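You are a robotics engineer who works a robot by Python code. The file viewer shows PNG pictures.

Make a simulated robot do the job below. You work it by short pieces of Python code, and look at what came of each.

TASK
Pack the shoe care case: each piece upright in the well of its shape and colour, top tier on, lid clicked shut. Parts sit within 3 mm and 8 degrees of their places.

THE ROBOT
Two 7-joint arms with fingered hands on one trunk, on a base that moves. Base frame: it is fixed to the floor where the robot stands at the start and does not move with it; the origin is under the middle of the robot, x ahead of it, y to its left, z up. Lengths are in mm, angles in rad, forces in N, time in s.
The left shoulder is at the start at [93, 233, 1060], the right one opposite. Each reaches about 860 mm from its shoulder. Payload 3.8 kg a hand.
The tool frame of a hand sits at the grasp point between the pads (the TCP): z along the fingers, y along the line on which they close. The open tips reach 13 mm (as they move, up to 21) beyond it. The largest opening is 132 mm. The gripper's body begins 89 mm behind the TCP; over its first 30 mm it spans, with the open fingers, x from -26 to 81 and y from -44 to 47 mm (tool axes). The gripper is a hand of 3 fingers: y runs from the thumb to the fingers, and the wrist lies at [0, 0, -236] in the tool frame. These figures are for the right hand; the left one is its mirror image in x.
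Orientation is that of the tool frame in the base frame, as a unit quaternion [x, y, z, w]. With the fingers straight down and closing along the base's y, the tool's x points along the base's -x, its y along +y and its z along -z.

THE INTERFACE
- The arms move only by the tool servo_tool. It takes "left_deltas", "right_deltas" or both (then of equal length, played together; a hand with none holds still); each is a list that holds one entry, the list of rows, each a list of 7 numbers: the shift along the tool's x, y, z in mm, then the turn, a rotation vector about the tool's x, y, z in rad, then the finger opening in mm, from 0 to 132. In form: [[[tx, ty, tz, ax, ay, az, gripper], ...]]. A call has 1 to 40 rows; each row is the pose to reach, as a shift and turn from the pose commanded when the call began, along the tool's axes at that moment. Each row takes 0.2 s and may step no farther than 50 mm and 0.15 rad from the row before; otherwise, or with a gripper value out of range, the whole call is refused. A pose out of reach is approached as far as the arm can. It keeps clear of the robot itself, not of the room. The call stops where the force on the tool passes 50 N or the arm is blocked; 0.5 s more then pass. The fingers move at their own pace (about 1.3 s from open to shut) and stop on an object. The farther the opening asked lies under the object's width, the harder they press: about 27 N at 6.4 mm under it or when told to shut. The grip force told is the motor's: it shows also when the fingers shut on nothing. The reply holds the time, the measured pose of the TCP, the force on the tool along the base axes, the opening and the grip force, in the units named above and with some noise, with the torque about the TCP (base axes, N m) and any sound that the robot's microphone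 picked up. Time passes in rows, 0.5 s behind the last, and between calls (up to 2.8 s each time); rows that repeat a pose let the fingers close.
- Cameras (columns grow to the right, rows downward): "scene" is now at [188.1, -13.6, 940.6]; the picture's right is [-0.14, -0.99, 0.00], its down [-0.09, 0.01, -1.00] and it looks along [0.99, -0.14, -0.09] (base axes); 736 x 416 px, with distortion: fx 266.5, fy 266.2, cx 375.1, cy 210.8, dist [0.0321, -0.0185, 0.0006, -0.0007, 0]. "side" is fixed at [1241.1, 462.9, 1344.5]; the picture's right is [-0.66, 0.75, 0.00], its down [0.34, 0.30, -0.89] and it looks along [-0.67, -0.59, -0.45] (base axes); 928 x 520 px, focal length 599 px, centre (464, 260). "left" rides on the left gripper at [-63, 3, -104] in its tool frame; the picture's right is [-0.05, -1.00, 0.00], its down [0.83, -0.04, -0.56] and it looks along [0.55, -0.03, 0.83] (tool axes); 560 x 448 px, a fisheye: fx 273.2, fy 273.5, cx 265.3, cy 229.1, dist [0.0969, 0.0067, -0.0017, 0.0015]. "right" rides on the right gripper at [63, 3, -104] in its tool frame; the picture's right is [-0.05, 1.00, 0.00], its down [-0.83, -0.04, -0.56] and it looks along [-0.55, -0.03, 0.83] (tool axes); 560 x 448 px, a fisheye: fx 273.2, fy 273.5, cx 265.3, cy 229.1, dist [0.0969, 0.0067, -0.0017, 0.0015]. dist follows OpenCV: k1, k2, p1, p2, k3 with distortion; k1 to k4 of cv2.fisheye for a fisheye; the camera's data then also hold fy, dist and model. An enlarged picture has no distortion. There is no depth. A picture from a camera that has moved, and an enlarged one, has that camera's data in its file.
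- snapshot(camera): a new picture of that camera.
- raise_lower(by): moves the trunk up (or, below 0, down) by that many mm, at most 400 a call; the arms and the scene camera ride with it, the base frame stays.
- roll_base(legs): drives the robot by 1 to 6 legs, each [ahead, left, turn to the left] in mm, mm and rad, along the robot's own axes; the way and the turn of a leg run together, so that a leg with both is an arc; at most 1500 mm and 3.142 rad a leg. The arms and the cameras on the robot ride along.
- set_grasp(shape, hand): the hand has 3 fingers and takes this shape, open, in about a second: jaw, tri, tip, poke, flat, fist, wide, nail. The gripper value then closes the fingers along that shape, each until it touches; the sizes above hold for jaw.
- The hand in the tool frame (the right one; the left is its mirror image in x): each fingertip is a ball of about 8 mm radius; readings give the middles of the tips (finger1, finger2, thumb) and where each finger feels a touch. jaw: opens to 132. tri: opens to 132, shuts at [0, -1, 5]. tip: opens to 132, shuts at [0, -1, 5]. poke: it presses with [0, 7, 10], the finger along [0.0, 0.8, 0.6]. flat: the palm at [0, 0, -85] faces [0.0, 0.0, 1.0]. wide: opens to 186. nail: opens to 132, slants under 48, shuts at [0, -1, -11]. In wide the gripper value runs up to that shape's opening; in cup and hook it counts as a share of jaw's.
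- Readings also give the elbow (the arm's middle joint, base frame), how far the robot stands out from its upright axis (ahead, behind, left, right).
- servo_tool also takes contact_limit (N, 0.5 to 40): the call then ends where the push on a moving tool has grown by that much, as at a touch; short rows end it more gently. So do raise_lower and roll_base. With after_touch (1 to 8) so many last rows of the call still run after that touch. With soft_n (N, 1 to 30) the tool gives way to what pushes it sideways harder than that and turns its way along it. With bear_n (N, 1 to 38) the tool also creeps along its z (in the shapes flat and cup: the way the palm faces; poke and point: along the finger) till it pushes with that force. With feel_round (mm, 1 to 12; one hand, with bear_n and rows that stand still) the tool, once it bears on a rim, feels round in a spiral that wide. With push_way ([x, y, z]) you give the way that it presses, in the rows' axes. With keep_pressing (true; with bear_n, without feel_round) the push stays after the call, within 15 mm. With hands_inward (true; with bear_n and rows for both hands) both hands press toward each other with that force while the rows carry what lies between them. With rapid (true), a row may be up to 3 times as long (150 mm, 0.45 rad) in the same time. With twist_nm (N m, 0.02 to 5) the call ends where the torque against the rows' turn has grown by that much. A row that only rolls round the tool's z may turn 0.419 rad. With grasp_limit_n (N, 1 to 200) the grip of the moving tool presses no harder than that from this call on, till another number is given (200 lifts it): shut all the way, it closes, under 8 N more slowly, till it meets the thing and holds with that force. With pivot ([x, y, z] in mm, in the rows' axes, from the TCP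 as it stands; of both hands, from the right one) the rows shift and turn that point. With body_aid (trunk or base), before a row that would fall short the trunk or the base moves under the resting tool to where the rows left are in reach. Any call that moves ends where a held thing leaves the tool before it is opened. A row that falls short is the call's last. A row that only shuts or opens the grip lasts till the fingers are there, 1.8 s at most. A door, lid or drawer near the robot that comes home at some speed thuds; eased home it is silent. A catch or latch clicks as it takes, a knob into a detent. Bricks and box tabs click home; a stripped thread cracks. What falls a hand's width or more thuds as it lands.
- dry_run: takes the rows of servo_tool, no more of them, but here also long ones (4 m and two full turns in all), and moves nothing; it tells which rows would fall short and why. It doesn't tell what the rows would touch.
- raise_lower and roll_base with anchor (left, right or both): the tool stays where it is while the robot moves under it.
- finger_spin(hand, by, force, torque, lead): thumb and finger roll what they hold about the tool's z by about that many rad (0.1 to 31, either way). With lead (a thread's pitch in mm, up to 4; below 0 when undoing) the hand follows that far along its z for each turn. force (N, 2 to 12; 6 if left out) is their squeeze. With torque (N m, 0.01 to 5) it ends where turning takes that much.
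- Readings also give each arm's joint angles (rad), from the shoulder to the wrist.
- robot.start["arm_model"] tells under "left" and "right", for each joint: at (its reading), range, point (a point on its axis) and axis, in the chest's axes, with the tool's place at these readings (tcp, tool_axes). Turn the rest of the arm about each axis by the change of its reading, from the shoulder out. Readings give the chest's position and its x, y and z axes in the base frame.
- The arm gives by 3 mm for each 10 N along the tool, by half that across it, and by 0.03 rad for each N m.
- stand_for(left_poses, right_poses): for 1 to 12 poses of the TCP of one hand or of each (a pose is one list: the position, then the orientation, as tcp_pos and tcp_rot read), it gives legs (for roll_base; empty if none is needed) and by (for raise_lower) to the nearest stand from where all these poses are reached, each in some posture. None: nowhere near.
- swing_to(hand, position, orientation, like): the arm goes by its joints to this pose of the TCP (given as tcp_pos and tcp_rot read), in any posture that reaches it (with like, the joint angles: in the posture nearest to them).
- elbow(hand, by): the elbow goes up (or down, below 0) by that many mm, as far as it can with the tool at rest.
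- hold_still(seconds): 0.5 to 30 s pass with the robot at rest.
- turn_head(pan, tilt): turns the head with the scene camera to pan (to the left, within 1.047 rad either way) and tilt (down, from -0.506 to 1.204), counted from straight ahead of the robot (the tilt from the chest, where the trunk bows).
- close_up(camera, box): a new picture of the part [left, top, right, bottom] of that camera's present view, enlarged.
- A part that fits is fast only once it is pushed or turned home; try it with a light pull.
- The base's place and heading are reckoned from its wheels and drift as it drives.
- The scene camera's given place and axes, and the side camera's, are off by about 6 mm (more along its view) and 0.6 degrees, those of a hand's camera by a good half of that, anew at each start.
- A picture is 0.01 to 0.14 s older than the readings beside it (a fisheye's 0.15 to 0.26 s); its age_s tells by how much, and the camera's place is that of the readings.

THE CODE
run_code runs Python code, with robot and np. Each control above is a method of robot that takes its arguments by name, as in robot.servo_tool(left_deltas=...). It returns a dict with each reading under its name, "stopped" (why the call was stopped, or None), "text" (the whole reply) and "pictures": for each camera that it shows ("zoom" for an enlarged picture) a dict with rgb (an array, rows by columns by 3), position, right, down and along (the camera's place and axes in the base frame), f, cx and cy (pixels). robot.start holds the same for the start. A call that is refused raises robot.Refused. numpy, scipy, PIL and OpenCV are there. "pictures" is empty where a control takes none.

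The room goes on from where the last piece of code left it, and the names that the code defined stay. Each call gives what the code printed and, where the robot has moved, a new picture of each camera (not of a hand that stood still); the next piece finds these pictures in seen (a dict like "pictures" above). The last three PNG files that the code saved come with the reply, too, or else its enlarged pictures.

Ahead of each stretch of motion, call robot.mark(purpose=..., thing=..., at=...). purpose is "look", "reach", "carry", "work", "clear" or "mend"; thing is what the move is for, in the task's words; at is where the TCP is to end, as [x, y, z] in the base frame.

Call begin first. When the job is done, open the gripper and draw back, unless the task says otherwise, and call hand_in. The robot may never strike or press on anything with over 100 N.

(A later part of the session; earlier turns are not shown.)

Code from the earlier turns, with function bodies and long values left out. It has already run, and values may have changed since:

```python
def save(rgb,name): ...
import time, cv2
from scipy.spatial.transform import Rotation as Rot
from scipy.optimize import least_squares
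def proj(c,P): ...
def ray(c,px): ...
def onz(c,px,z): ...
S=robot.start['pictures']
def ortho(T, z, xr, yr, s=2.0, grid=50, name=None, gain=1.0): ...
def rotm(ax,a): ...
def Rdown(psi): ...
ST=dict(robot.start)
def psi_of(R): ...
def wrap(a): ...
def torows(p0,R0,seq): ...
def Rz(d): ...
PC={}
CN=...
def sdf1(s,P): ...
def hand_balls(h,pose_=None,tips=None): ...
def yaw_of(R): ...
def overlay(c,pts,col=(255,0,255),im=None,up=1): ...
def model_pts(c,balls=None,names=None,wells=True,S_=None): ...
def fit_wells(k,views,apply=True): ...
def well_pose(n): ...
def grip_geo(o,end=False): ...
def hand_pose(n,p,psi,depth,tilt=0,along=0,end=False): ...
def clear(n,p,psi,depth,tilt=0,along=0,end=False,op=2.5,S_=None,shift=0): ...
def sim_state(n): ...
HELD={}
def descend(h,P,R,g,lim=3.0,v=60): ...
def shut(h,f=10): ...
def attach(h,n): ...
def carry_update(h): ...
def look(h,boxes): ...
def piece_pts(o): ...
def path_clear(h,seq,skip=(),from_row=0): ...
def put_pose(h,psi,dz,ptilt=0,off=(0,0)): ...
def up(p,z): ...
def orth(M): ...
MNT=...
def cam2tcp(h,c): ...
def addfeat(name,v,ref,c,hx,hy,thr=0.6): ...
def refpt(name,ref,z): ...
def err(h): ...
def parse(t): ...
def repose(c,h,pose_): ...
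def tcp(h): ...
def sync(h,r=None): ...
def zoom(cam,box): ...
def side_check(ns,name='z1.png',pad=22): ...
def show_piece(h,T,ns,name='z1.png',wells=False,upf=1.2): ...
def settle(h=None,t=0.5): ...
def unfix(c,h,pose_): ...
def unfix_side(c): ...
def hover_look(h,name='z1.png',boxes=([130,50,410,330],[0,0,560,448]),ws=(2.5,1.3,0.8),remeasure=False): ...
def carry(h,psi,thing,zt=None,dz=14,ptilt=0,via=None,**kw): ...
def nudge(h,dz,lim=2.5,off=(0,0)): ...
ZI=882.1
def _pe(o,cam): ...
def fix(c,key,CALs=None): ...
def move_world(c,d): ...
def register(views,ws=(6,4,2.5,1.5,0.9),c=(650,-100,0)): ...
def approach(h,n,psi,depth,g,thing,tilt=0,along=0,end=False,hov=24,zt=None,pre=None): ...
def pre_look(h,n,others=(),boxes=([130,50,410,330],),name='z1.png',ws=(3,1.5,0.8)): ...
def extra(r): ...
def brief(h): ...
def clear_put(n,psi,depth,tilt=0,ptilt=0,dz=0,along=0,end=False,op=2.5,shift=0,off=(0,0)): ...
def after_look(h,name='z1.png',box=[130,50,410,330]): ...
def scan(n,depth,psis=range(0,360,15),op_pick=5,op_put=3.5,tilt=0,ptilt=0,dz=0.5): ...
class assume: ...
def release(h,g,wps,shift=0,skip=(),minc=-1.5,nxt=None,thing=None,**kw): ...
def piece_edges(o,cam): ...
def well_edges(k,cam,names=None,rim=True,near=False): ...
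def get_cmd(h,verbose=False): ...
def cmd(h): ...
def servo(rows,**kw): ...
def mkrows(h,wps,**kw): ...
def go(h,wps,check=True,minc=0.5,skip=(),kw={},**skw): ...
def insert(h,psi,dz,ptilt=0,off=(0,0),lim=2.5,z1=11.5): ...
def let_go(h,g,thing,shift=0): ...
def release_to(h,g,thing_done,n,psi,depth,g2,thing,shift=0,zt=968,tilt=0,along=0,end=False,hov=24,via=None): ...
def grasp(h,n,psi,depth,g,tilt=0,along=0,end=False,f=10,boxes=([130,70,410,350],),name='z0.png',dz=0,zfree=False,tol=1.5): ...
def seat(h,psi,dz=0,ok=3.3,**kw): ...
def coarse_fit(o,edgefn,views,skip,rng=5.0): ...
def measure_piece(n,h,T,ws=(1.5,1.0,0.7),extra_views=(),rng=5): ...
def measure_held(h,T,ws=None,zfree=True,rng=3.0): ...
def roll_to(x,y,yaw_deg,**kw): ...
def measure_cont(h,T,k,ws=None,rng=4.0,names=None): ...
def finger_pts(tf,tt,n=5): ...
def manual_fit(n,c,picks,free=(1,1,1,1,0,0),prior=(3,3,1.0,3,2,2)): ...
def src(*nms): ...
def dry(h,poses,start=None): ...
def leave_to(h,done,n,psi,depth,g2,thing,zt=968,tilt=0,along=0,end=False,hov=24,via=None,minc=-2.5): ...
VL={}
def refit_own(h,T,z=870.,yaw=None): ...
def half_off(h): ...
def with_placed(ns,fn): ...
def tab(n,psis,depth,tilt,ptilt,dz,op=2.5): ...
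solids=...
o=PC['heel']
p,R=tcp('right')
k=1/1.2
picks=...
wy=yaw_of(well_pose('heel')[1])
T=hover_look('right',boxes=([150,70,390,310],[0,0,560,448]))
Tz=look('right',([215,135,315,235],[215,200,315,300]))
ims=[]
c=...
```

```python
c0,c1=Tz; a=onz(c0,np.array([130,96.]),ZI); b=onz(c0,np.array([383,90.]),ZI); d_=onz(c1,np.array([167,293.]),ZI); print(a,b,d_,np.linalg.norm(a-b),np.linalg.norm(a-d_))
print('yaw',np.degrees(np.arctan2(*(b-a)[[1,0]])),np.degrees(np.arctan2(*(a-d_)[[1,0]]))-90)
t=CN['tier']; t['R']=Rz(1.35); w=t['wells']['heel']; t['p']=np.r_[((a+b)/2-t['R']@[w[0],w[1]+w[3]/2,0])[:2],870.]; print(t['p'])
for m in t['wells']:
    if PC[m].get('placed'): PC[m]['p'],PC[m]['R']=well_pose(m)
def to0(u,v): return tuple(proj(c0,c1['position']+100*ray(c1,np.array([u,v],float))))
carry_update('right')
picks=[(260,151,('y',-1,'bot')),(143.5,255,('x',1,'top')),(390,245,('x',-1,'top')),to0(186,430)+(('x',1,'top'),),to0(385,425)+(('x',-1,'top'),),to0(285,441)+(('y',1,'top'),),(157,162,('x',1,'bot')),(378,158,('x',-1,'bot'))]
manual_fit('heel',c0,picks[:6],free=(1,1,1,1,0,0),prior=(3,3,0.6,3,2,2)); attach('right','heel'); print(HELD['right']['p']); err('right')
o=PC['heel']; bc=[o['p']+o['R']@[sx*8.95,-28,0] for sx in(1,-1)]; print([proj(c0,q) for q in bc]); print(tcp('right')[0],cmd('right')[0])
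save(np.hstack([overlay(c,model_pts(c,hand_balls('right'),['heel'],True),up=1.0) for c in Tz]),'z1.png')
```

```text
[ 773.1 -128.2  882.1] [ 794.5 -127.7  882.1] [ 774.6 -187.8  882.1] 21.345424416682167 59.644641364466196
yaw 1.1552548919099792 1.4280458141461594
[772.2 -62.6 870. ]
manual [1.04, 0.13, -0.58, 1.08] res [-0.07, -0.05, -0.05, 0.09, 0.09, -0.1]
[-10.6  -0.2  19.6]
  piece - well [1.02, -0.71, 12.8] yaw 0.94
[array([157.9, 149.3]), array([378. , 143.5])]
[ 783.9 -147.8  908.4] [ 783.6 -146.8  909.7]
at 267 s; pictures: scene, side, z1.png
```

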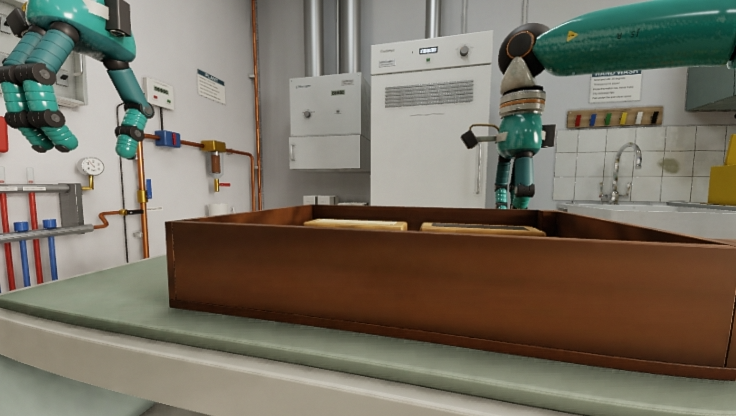

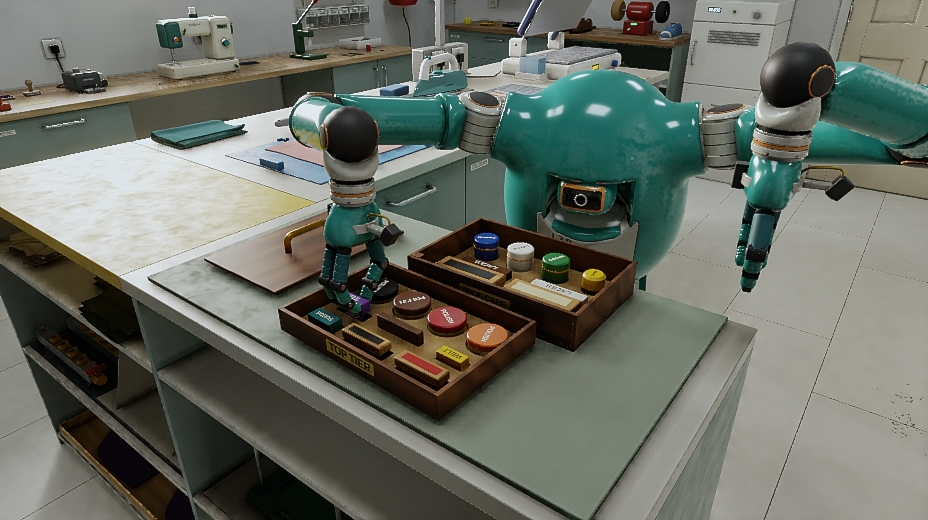

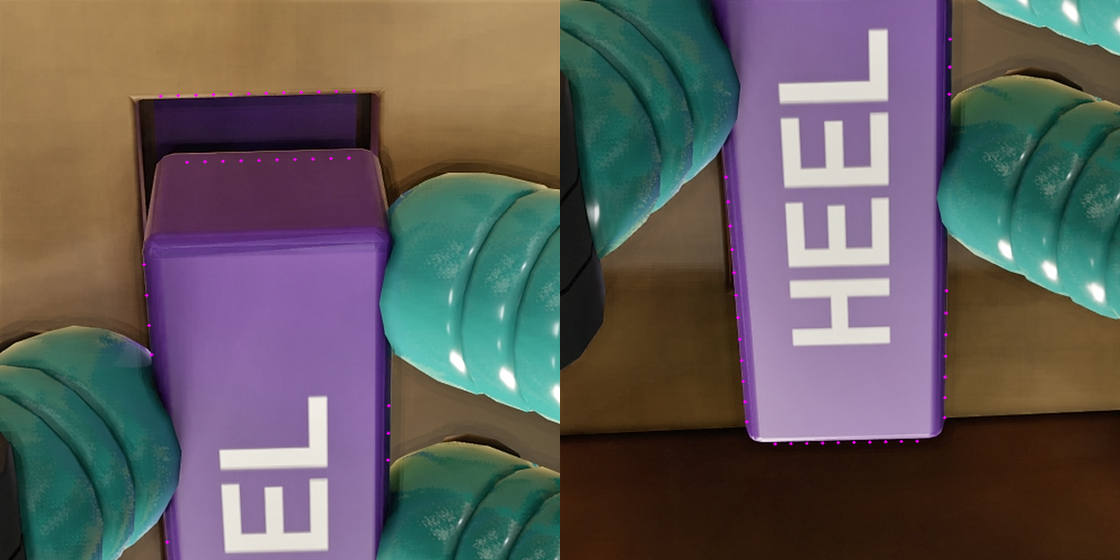

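```python
off=half_off('right'); print(off)
wy=yaw_of(well_pose('heel')[1])
r=insert('right',270+wy+2,1.2,ptilt=-3,off=off,z1=10); print(r['stopped']); e=err('right')
if e[2]<3.3:
    m=let_go('right',23,'purple heel piece')
side_check(['heel'])
T=look('right',([150,70,390,310],)); save(T[0]['rgb'],'z0.png')
```

```text
(np.float64(-0.13334091375047766), np.float64(0.5234623578841519))
  piece - well [1.02, -0.71, 12.8] yaw 0.94
right t=268.7 [ 782.7 -147.1  896.5] psi -87.01 tilt 3.26 F [0.6, 0.4, 3.4] w 14.6 gf 8.3 q [1.9, 1.3, -1.1, 1.6, -1.5, 1.7, -2.0] 
   e [-0.3, -0.6, -0.3]   | right_touch: [[11.4, 10.0, 4.9], [-11.0, 8.7, 4.9], [-0.4, -11.8, 5.6]]
  piece - well [-0.34, -0.02, 0.91] yaw 0.13
None
  piece - well [-0.34, -0.02, 0.91] yaw 0.13
right t=269.9 [ 782.6 -147.4  896.4] psi -87.00 tilt 3.17 F [1.4, 0.1, 1.6] w 21.4 gf 0.0 q [1.9, 1.3, -1.1, 1.6, -1.5, 1.7, -2.0] 
   e [-0.4, -0.9, -0.2]   | right_touch: [-, -, [-2.1, -21.1, 14.4]]
at 270 s; pictures: scene, right, side, z1.png, z0.png
```

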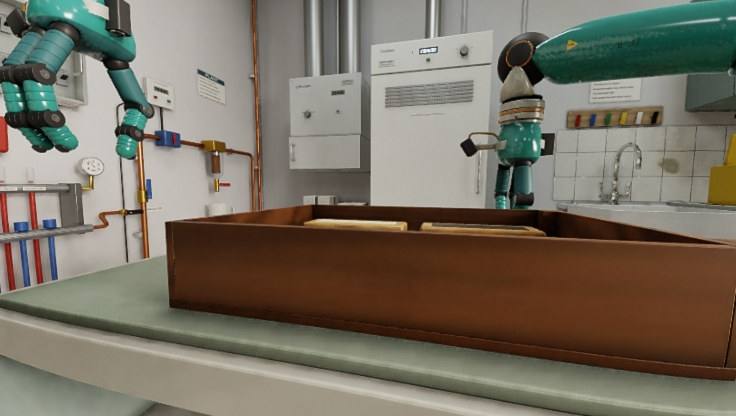

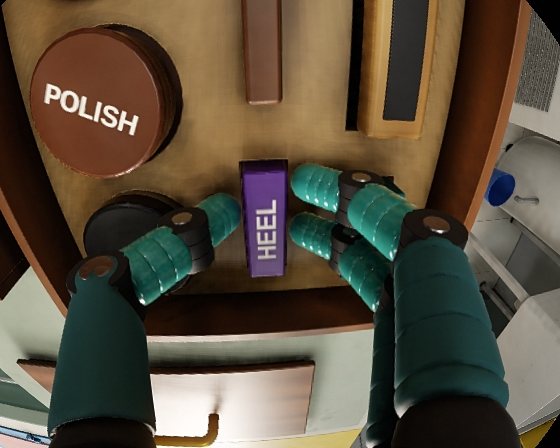

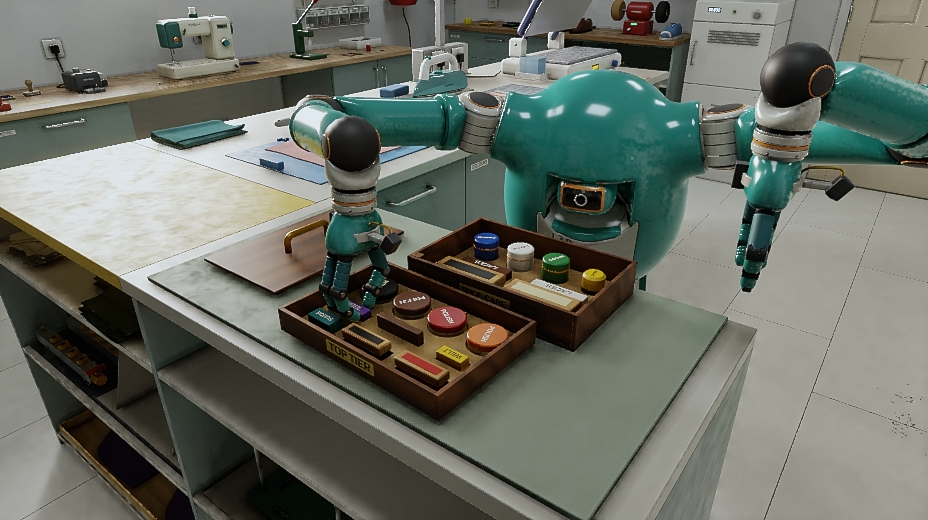

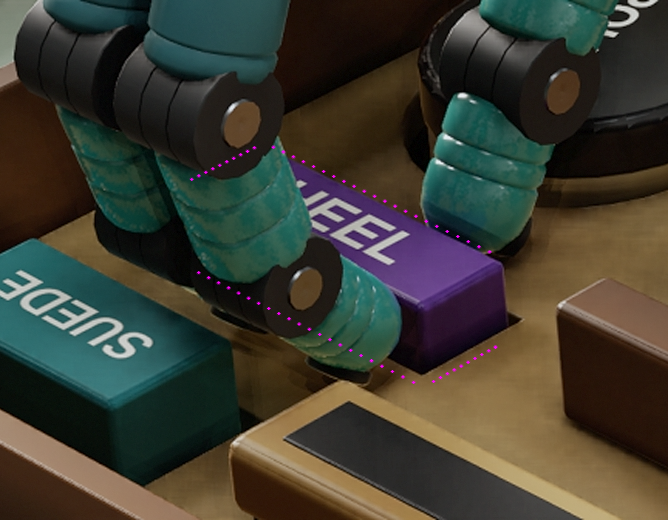

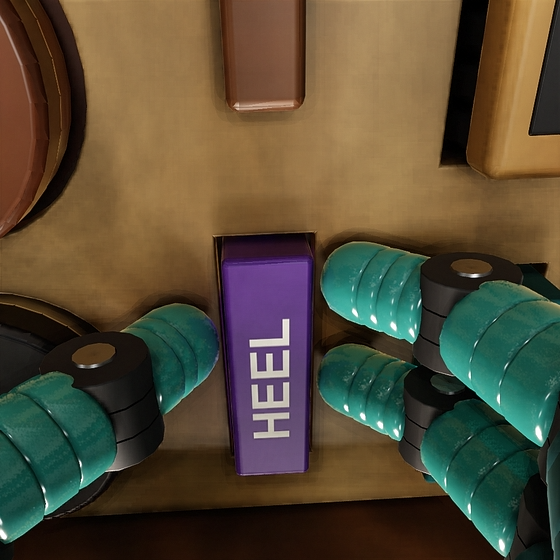

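```python
t=CN['tier']; hc=t['p']+t['R']@[10.5,0,0]; ty=yaw_of(t['R'])
def hclear(ps,zc,tilt,op,sh=0):
    R0=Rdown(ps+ty); R=R0@rotm([1,0,0],np.radians(tilt)); P=up(hc,zc)-R@[0,-0.4,4.7]+sh*R0[:,1]
    F,lab=finger_pts(12.9+op,13.7+op); W=P+F[:,:3]@R.T; res={}
    for s in solids():
        if s[4]=='handle': continue
        d=sdf1(s,W)-F[:,3]
        for side in 'ft':
            m=np.array([l[0]==side for l in lab]); key=side+('Z' if 'insert' in s[4] else ''); v=d[m].min()
            if key not in res or v<res[key][0]: res[key]=(round(float(v),1),s[4])
    return res
for ps in (270,90):
    for zc in (896,894,892.5):
        for tilt in (0,-4):
            print(ps,zc,tilt,hclear(ps,zc,tilt,2.5))
cp=CN['case']['p']+CN['case']['R']@[10.5,0,0]; p0,R0=cmd('right')
print(dry('right',[(up(p0,925),R0),(up(hc,925),Rdown(271.3)),(up(hc,898),Rdown(271.3)),(up(hc,985),Rdown(271.3)),(up(cp,985),Rdown(273.5)),(up(cp,950),Rdown(273.5))]))
c=T[0]; print([onz(c,np.array(p),901.5) for p in ((225,100.),(304,100.),(222,2.),(306,2.))], onz(c,np.array([265,111.]),902.5), hc)
save(np.zeros((8,8,3),np.uint8),'a.png')
```

```text
270 896 0 {'f': (1.3, 'bdaub'), 't': (17.4, 'brpol'), 'fZ': (5.4, 'tierinsert'), 'tZ': (5.4, 'tierinsert')}
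270 896 -4 {'f': (3.3, 'bdaub'), 't': (15.9, 'brpol'), 'fZ': (6.5, 'tierinsert'), 'tZ': (4.3, 'tierinsert')}
270 894 0 {'f': (0.1, 'bdaub'), 't': (15.5, 'mat'), 'fZ': (3.4, 'tierinsert'), 'tZ': (3.4, 'tierinsert')}
270 894 -4 {'f': (2.0, 'bdaub'), 't': (14.4, 'mat'), 'fZ': (4.5, 'tierinsert'), 'tZ': (2.3, 'tierinsert')}
270 892.5 0 {'f': (-1.3, 'bdaub'), 't': (14.0, 'mat'), 'fZ': (1.9, 'tierinsert'), 'tZ': (1.9, 'tierinsert')}
270 892.5 -4 {'f': (1.1, 'bdaub'), 't': (12.9, 'mat'), 'fZ': (3.0, 'tierinsert'), 'tZ': (0.8, 'tierinsert')}
90 896 0 {'f': (6.9, 'brpol'), 't': (6.4, 'bdaub'), 'fZ': (5.4, 'tierinsert'), 'tZ': (5.4, 'tierinsert')}
90 896 -4 {'f': (8.8, 'brpol'), 't': (4.7, 'bdaub'), 'fZ': (6.5, 'tierinsert'), 'tZ': (4.3, 'tierinsert')}
90 894 0 {'f': (5.5, 'brpol'), 't': (5.3, 'bdaub'), 'fZ': (3.4, 'tierinsert'), 'tZ': (3.4, 'tierinsert')}
90 894 -4 {'f': (7.4, 'brpol'), 't': (3.6, 'bdaub'), 'fZ': (4.5, 'tierinsert'), 'tZ': (2.3, 'tierinsert')}
90 892.5 0 {'f': (4.3, 'brpol'), 't': (4.7, 'bdaub'), 'fZ': (1.9, 'tierinsert'), 'tZ': (1.9, 'tierinsert')}
90 892.5 -4 {'f': (6.6, 'brpol'), 't': (2.5, 'bdaub'), 'fZ': (3.0, 'tierinsert'), 'tZ': (0.8, 'tierinsert')}
every row is in reach
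right fingertips at the last pose, as now bent (base frame): [[582.0, -11.0, 944.0], [582.0, -35.0, 944.0], [545.0, -25.0, 947.0]]
[array([ 776.8, -101. ,  901.5]), array([ 788.7, -101. ,  901.5]), array([776.9, -88.8, 901.5]), array([788.5, -88.8, 901.5])] [ 782.7 -102.4  902.5] [782.7 -62.3 870. ]
at 270 s; pictures: scene, side, a.png
```

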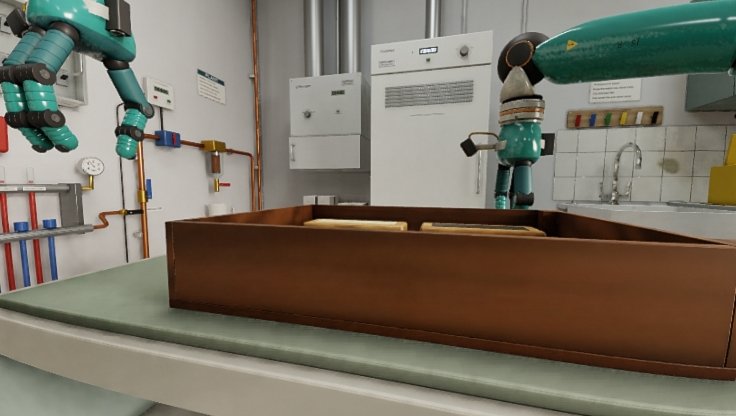

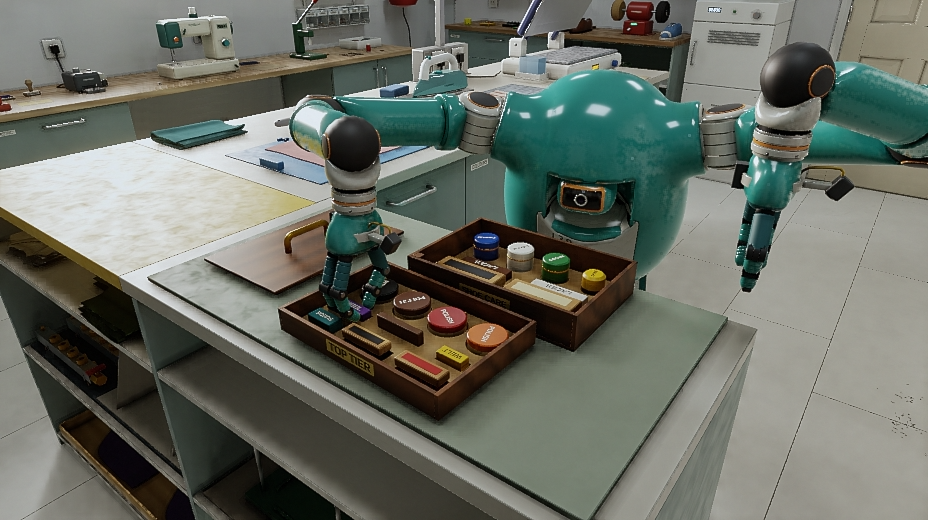

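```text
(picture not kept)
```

```python
def handle_pose(hc,yaw,zc,tilt):
    R0=Rdown(yaw); R=R0@rotm([1,0,0],np.radians(tilt)); return up(hc,zc)-R@[0,-0.4,4.7],R
P,R=handle_pose(hc,ty+90,895,-6); p0,R0=cmd('right')
robot.mark(purpose="reach",thing="top tier's handle",at=P.tolist())
mid=up((p0+P)/2,942)
r=go('right',[(up(p0,925),None,None),(mid,Rdown(182),19),(up(P,936),R,None),(up(P,922),None,None)],skip=('heel',),minc=-2.5)
settle('right'); T=look('right',([150,60,390,300],[0,0,560,448])); VL['t_hover']=(T,hand_balls('right'))
save(ortho(T,902,(750,815),(-115,-10),s=6,grid=10),'z1.png'); side_check(['heel'],'z2.png'); print(ST['right_fingertips'],P)
```

```text
rows 27 clear {'hand': (2.6, 'suede', 0)}
right hand would fall short: row 26, 27 (row 26: joint 7 at its end (1 is at the shoulder); short by 2.0 mm and 2.094 rad; another posture of the arm reaches the last pose; with body_aid the robot looks for a place from which the rows are in reach)
right fingertips at the last pose, as now bent (base frame): [[763.0, -75.0, 918.0], [764.0, -51.0, 918.0], [801.0, -62.0, 917.0]]
Traceback (most recent call last):
  File "code134", line 6, in <module>
    r=go('right',[(up(p0,925),None,None),(mid,Rdown(182),19),(up(P,936),R,None),(up(P,922),None,None)],skip=('heel',),minc=-2.5)
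  File "code59", line 28, in go
    if not t.startswith('every row'): print(t); raise Exception('reach')
                                                ^^^^^^^^^^^^^^^^^^^^^^^^
Exception: reach
at 270 s; pictures: scene, side
```

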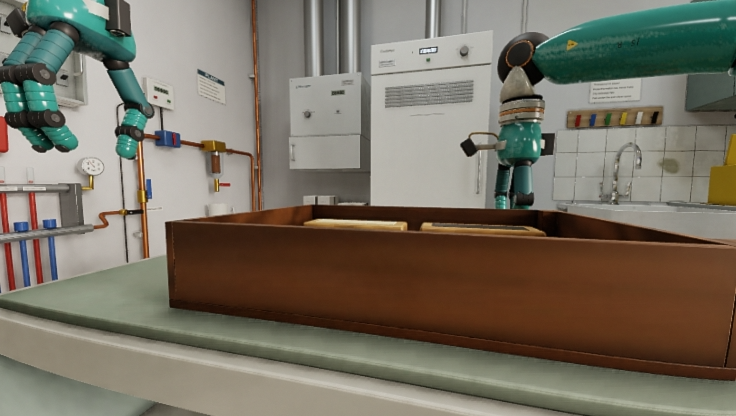

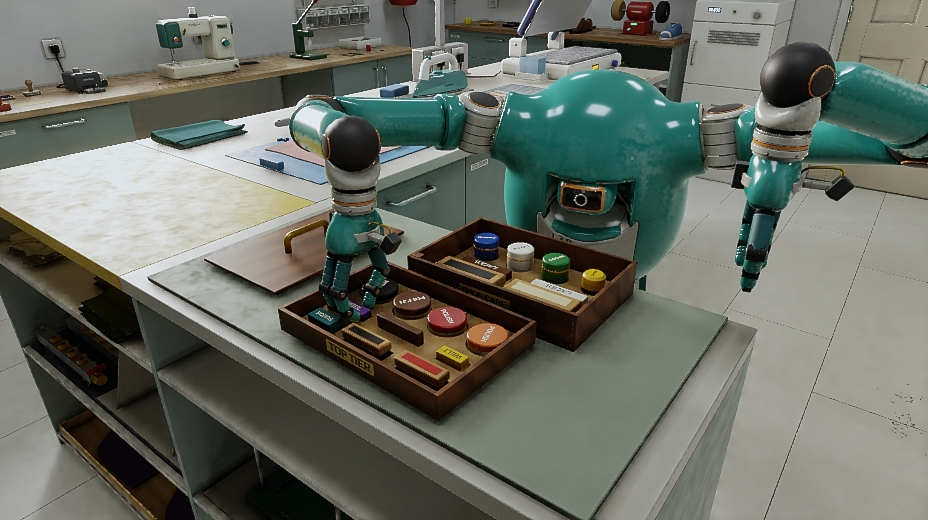

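```python
_torows=torows
def torows(p0,R0,seq):
    rows=_torows(p0,R0,seq); prev=np.zeros(3)
    for r_ in rows:
        v=np.array(r_[3:6]); n=np.linalg.norm(v)
        if n>1:
            w=v*(1-2*np.pi/n)
            if np.linalg.norm(w-prev)<np.linalg.norm(v-prev): v=w
        r_[3:6]=[float(x) for x in v]; prev=v
    return rows
r=go('right',[(up(p0,925),None,None),(mid,Rdown(182),19),(up(P,936),R,None),(up(P,922),None,None)],skip=('heel',),minc=-2.5)
settle('right'); T=look('right',([150,60,390,300],[0,0,560,448])); VL['t_hover']=(T,hand_balls('right'))
save(ortho(T,902,(750,815),(-115,-10),s=6,grid=10),'z1.png'); side_check(['heel'],'z2.png'); print(ST['right_fingertips'],P)
```

```text
rows 27 clear {'hand': (2.6, 'suede', 0)}
right t=275.8 [781.7 -60.4 921.4] psi 91.29 tilt 6.25 F [0.0, 0.5, -0.3] w 18.7 gf 0.1 q [2.1, 1.0, -1.3, 1.2, -1.3, 1.8, 1.1] 
   e [-1.1, 1.9, -0.6]right t=276.3 [781.7 -60.6 921.3] psi 91.46 tilt 6.24 F [0.9, 0.2, -0.4] w 18.7 gf 0.1 q [2.1, 1.0, -1.3, 1.2, -1.3, 1.8, 1.1] 
[[12.5, 16.8, 5.1], [-12.3, 17.4, 6.1], [0.6, -19.1, 3.5]] [782.8 -62.3 899.7]
at 276 s; pictures: scene, right, side, z1.png, z2.png
```

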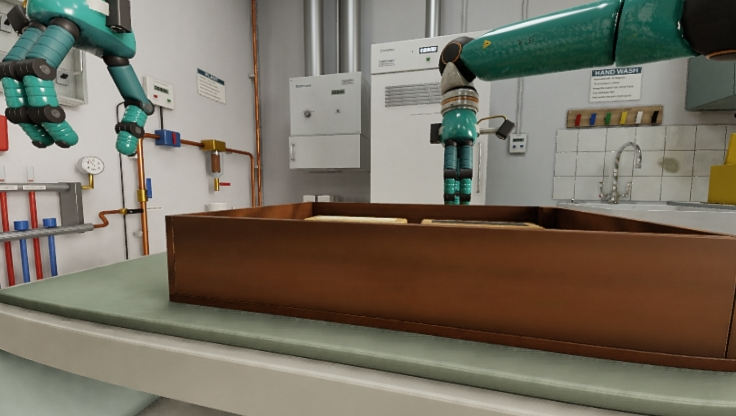

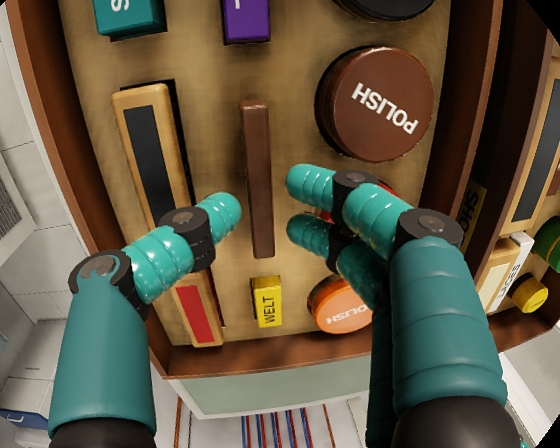

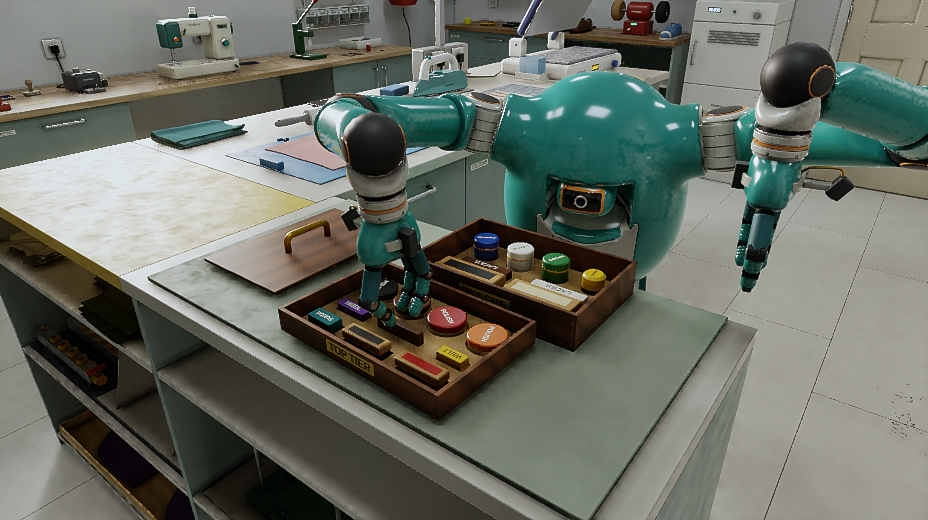

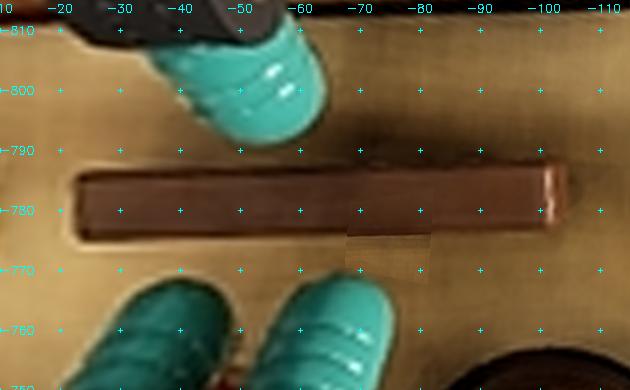

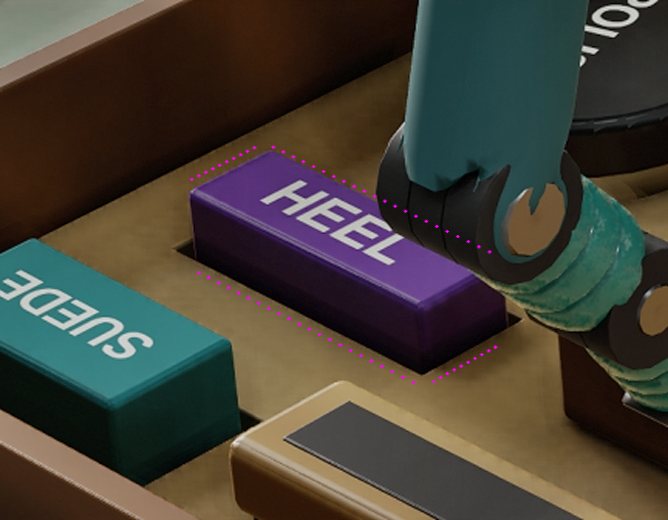

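```python
c1=zoom('side',[420,215,640,338]); save(c1['rgb'],'z1.png')
c2=zoom('left',[150,270,350,440]); save((255*(c2['rgb']/255.)**0.8).astype(np.uint8),'z2.png')
c3=zoom('side',[270,270,540,425]); save(c3['rgb'],'z0.png')
```

```text
at 276 s; pictures: z1.png, z2.png, z0.png
```

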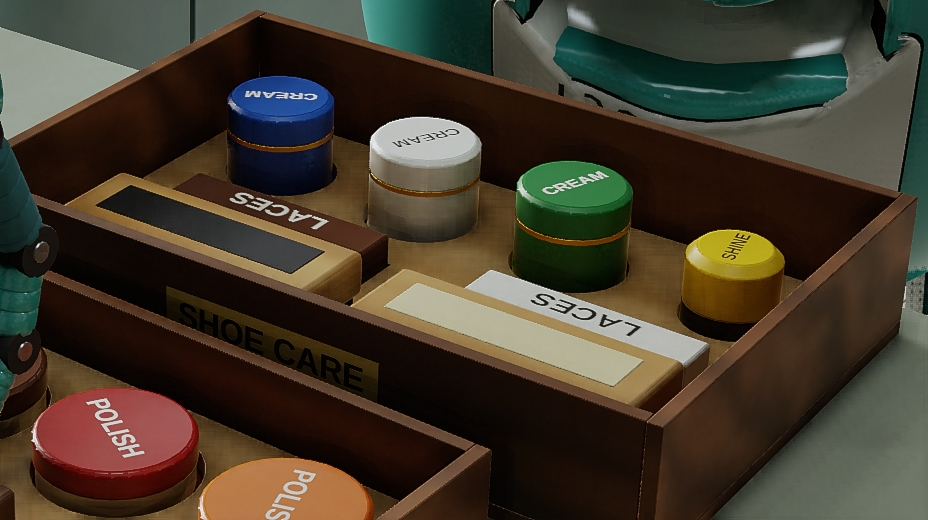

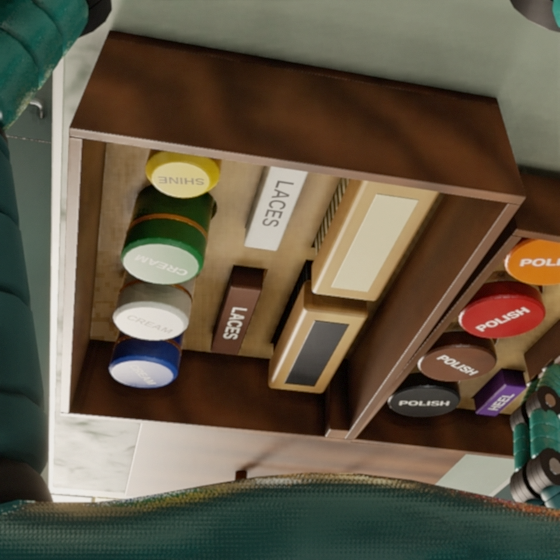

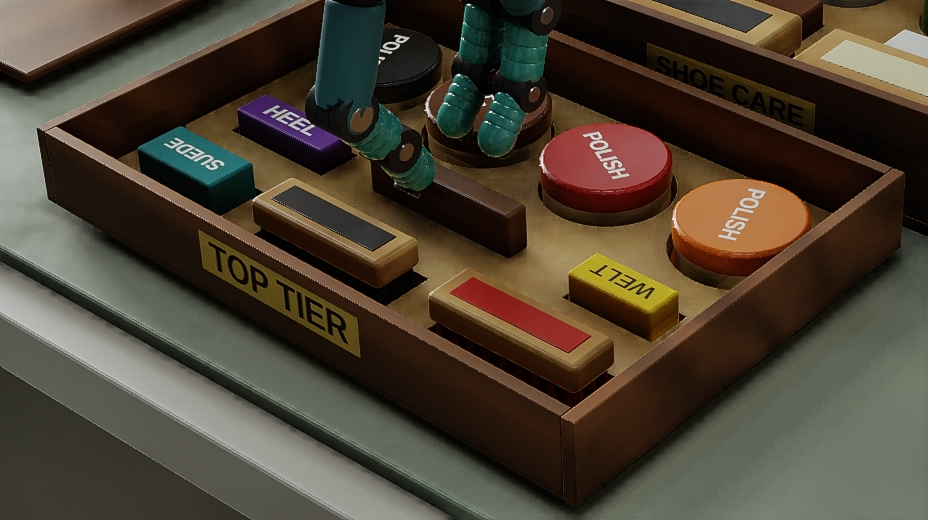

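```python
hc=np.array([781.4,-62.3,870.]); P,R=handle_pose(hc,ty+90,895,-6)
r=descend('right',P,R,19); print(r['stopped'],P)
ST.pop('right_touch',None)
if not r['stopped']:
    r=servo({'right':[[0,0,0,0,0,0,0.]]*4},grasp_limit_n=200); print(ST['right_fingertips'],ST.get('right_touch'),ST['right_wrist_torque'],ST.get('right_mean force'))
    T=look('right',([150,60,390,300],[0,0,560,448])); VL['t_grasp']=(T,hand_balls('right')); save(T[0]['rgb'],'z1.png')
    save(zoom('side',[350,280,450,336])['rgb'],'z2.png')
```

```text
right t=277.7 [780.7 -61.4 901.5] psi 91.45 tilt 6.25 F [0.1, -1.1, -0.2] w 18.7 gf 0.1 q [2.1, 1.0, -1.3, 1.2, -1.4, 1.7, 1.1] 
   e [-0.8, 0.9, 1.8]None [781.5 -62.3 899.7]
right t=279.7 [781.2 -62.1 898. ] psi 91.45 tilt 6.25 F [-1.0, 0.2, 0.3] w 8.9 gf 26.8 q [2.1, 1.0, -1.3, 1.2, -1.4, 1.7, 1.1] 
   e [-0.2, 0.1, -1.6]   | right_touch: [[11.5, 5.3, 3.8], [-12.5, 5.5, 4.4], [0.6, -6.9, 4.6]]
[[12.0, 9.9, 4.2], [-10.6, 10.0, 4.6], [0.4, -11.8, 3.3]] [[11.5, 5.3, 3.8], [-12.5, 5.5, 4.4], [0.6, -6.9, 4.6]] [-0.02, 0.01, 0.01] [-0.04, -0.04, -0.15]
at 280 s; pictures: scene, right, side, z1.png, z2.png
```

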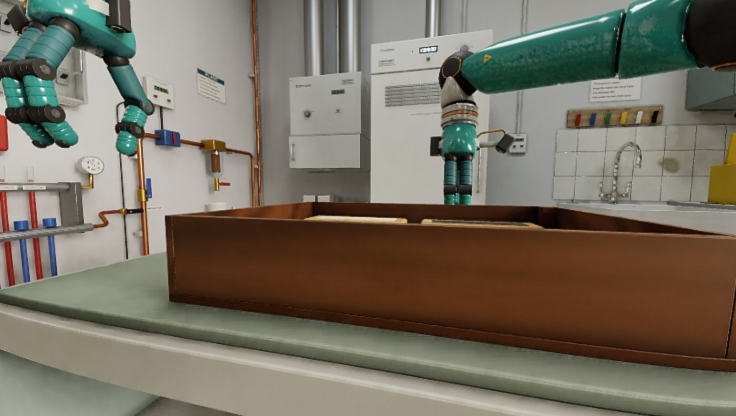

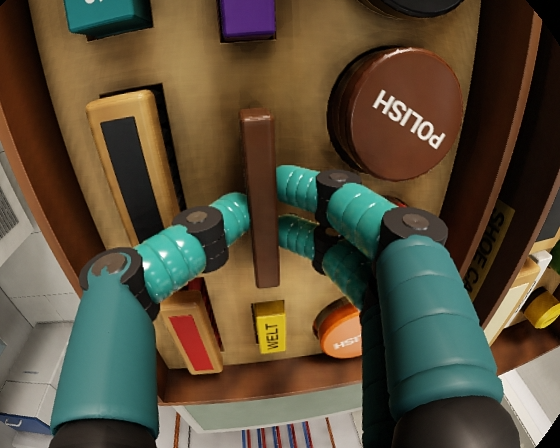

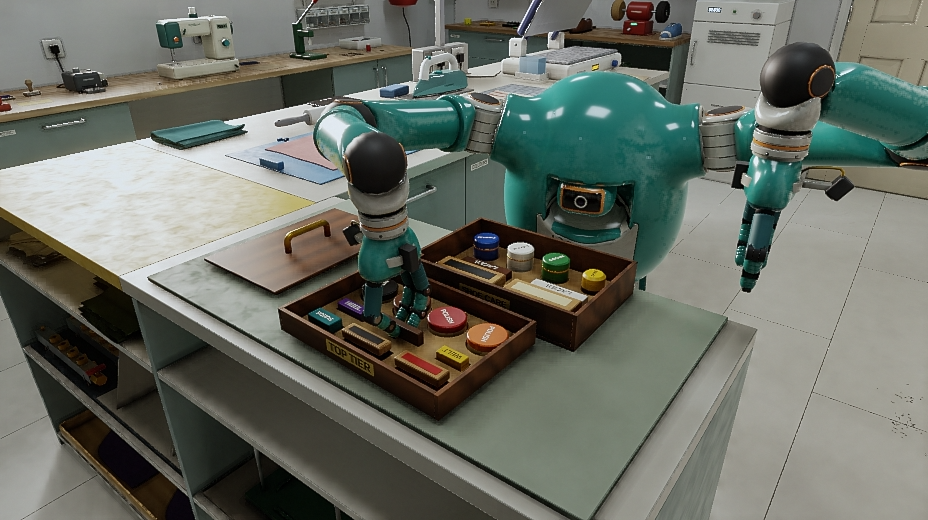

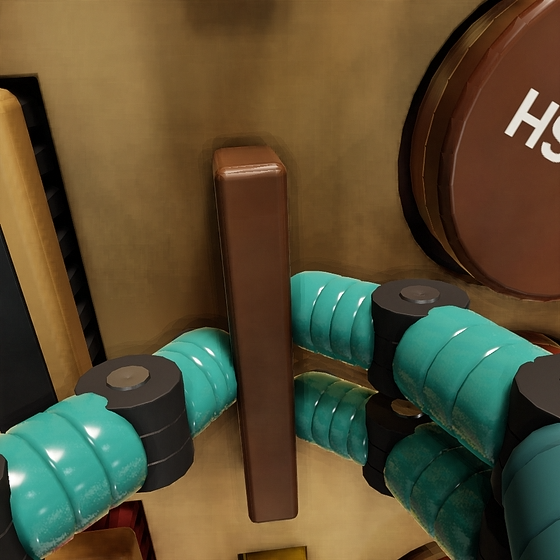

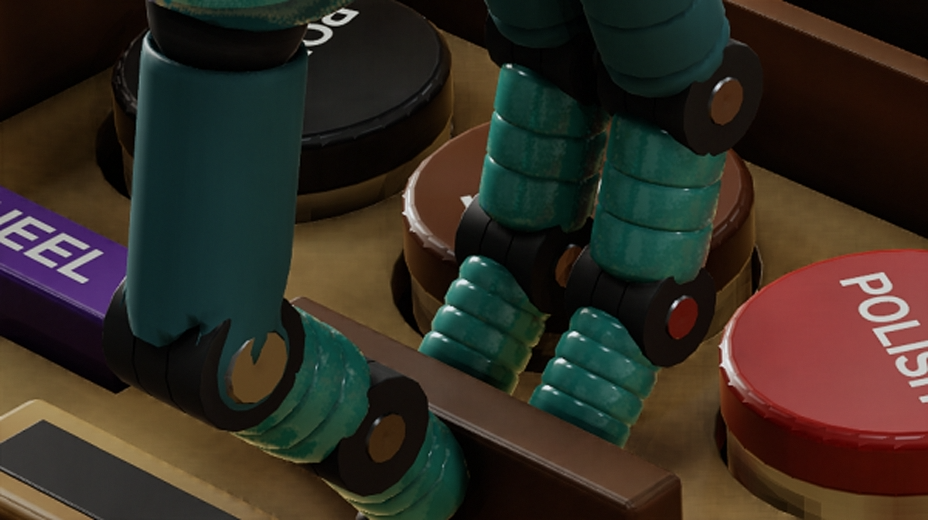

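```python
SIDE0=dict(full=robot.snapshot(camera='side')['pictures']['side'], tier=zoom('side',[270,270,540,425]))
PG,RG=tcp('right'); TIER0=dict(p=CN['tier']['p'].copy(),R=CN['tier']['R'].copy())
cp=CN['case']['p']+CN['case']['R']@[10.5,0,0]
robot.mark(purpose="carry",thing="top tier",at=[float(cp[0]),float(cp[1]),950.])
p0,R0=cmd('right'); seq=[(p0+[0,0,z],R0,0.) for z in (1.5,4,8,13,18,22,24)]
r=servo({'right':torows(p0,R0,seq)}); print(ST['right_fingertips'],ST.get('right_touch'),ST['right_wrist_torque'],ST['right_contact_force'])
c=zoom('side',[270,250,540,405]); save(c['rgb'],'z0.png')
T=look('right',([150,60,390,300],[0,0,560,448])); save(T[0]['rgb'],'z1.png')
```

```text
right t=282.2 [780.5 -62.1 923.3] psi 91.45 tilt 5.92 F [0.1, 0.1, -7.8] w 8.6 gf 27.0 q [2.1, 1.0, -1.3, 1.2, -1.3, 1.8, 1.1] 
   e [-0.9, 0.1, -0.3]   | right_touch: [[11.7, 5.7, 4.2], [-10.8, 5.4, 4.0], [-0.3, -5.0, 4.0]]
[[12.1, 11.1, 6.5], [-12.5, 11.4, 6.6], [0.4, -11.8, 3.3]] [[11.7, 5.7, 4.2], [-10.8, 5.4, 4.0], [-0.3, -5.0, 4.0]] [0.07, -0.11, -0.03] [0.1, 0.1, -7.8]
at 282 s; pictures: scene, right, side, z0.png, z1.png
```

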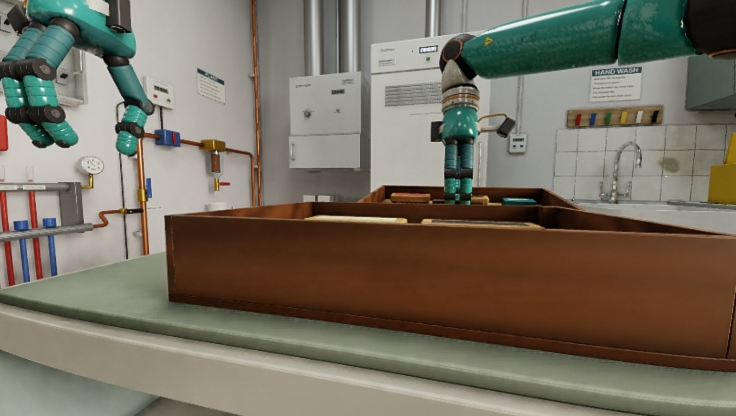

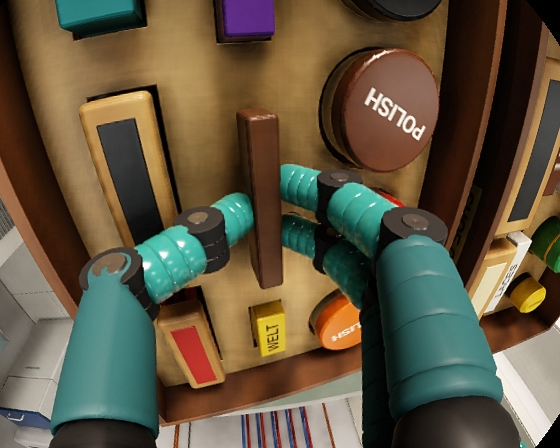

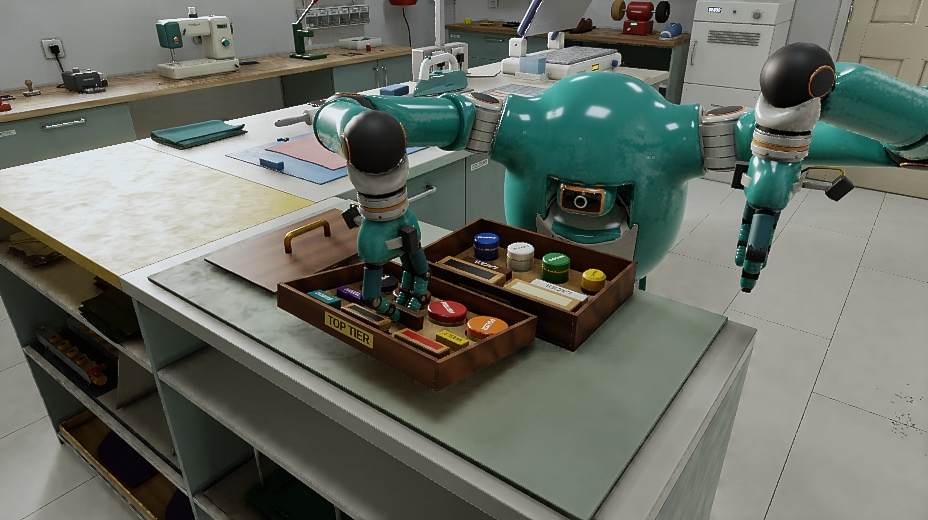

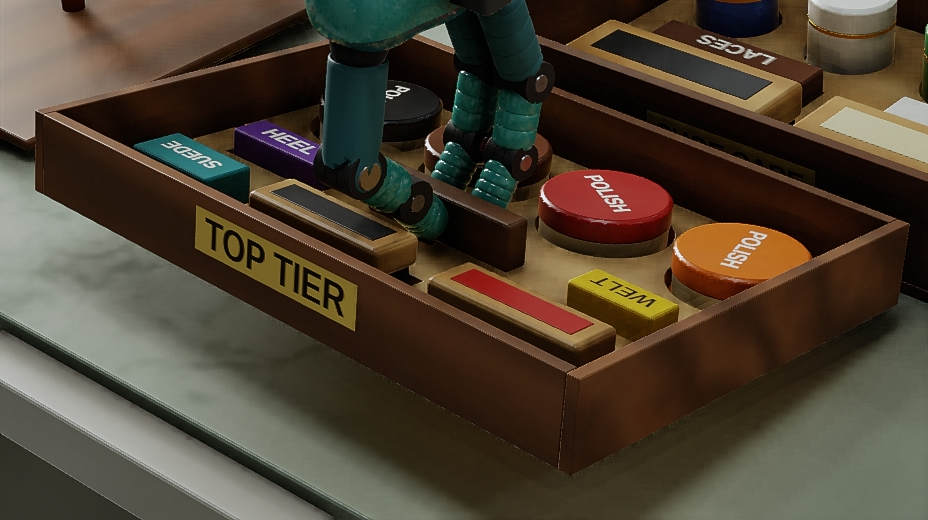

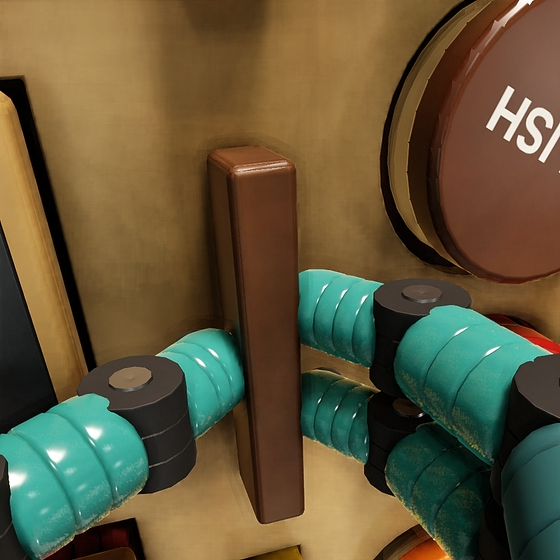

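```python
def grid_im(im,g=0.75,step=50):
    im=np.ascontiguousarray((255*(im/255.)**g).astype(np.uint8))
    for t in range(0,max(im.shape[:2]),step):
        cv2.line(im,(t,0),(t,6),(0,255,255),1); cv2.putText(im,str(t),(t+2,16),0,0.35,(0,255,255),1); cv2.line(im,(0,t),(6,t),(0,255,255),1); cv2.putText(im,str(t),(8,t+4),0,0.35,(0,255,255),1)
    return im
def pnp(obs,p0,R0,free=(1,1,1,1,1,1),prior=(30,30,30,20,20,20)):
    """obs: (cam, (u,v), local point)"""
    free=np.array(free,bool)
    def pose_(x):
        d=np.zeros(6); d[free]=x; return p0+d[:3],Rot.from_rotvec(np.radians(d[3:])).as_matrix()@R0
    def res(x):
        p,R=pose_(x); out=[]
        for c,px,q in obs:
            W=p+R@np.array(q,float); d=ray(c,np.array(px,float)); v=W-c['position']; out+=list((v-d*(v@d))/0.4)
        return np.r_[out,x/np.array(prior)[free]]
    s=least_squares(res,np.zeros(free.sum())); p,R=pose_(s.x); rr=res(s.x)[:3*len(obs)].reshape(-1,3)
    print('pnp',p.round(1),'rot',np.degrees(Rot.from_matrix(R).as_rotvec()).round(2),'res',(np.linalg.norm(rr,axis=1)*0.4).round(1)); return p,R
cb=fix(SIDE0['tier'],'side'); ca=fix(c,'side')
pb,Rb=pnp([(cb,(37,128),(100,-150,41.5)),(cb,(573,422),(100,150,41.5)),(cb,(904,172),(-100,150,41.5)),(cb,(577,507),(100,150,6)),(cb,(49,201),(100,-150,6))],TIER0['p'],TIER0['R'])
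pa,Ra=pnp([(ca,(35,111),(100,-150,41.5)),(ca,(578,380),(100,150,41.5)),(ca,(909,224),(-100,150,41.5)),(ca,(570,474),(100,150,6)),(ca,(35,190),(100,-150,6)),(ca,(898,304),(-100,150,6))],TIER0['p']+[0,0,25],TIER0['R'])
print(np.degrees(Rot.from_matrix(Ra@Rb.T).as_rotvec()), (pa+Ra@[10.5,0,24])-(pb+Rb@[10.5,0,24]), tcp('right')[0]-PG)
save(np.zeros((8,8,3),np.uint8),'a.png')
```

```text
pnp [769.5 -65.1 867.5] rot [0.2 0.1 1.5] res [0.4 0.4 0.2 0.6 0.3]
pnp [773.6 -63.9 890.8] rot [  1.2 -10.1   1.1] res [0.1 0.3 0.2 0.4 0.1 0.2]
[  1.1 -10.2  -0.4] [-0.4  0.6 24.8] [-0.7  0.  25.3]
at 282 s; pictures: a.png
```

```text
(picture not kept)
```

```python
cs=CN['case']; cam=fix(S['side'],'side')
def corner_zooms(camname,pts,half=22,g=0.6,crop=240):
    cam=fix(robot.snapshot(camera=camname)['pictures'][camname],camname) if camname not in MNT else None
    out=[];ims=[]
    for q in pts:
        if cam is None: base=fix(zoom(camname,[0,0,560,448]),camname); raw=robot.snapshot(camera=camname)['pictures'][camname]; u,v=proj(raw,q)
        else: u,v=proj(cam,q)
        c=fix(zoom(camname,[u-half,v-half,u+half,v+half]),camname); out.append(c); ims.append(c['rgb'])
    return out
pts=[cs['p']+cs['R']@[sx*100,sy*150,57.5] for sx,sy in((1,-1),(1,1),(-1,1),(-1,-1))]
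Z=corner_zooms('side',pts,half=30); print([z['rgb'].shape for z in Z],[proj(z,q) for z,q in zip(Z,pts)])
save(np.hstack([grid_im(z['rgb'][110:410,314:614],0.55) for z in Z]),'z1.png')
print(ST['clock'])
```

```text
[(520, 928, 3), (520, 928, 3), (520, 928, 3), (520, 928, 3)] [array([465.8, 268.6]), array([466.8, 267.5]), array([465.4, 262.5]), array([465.4, 264.2])]
282.2
at 282 s; pictures: z1.png
```

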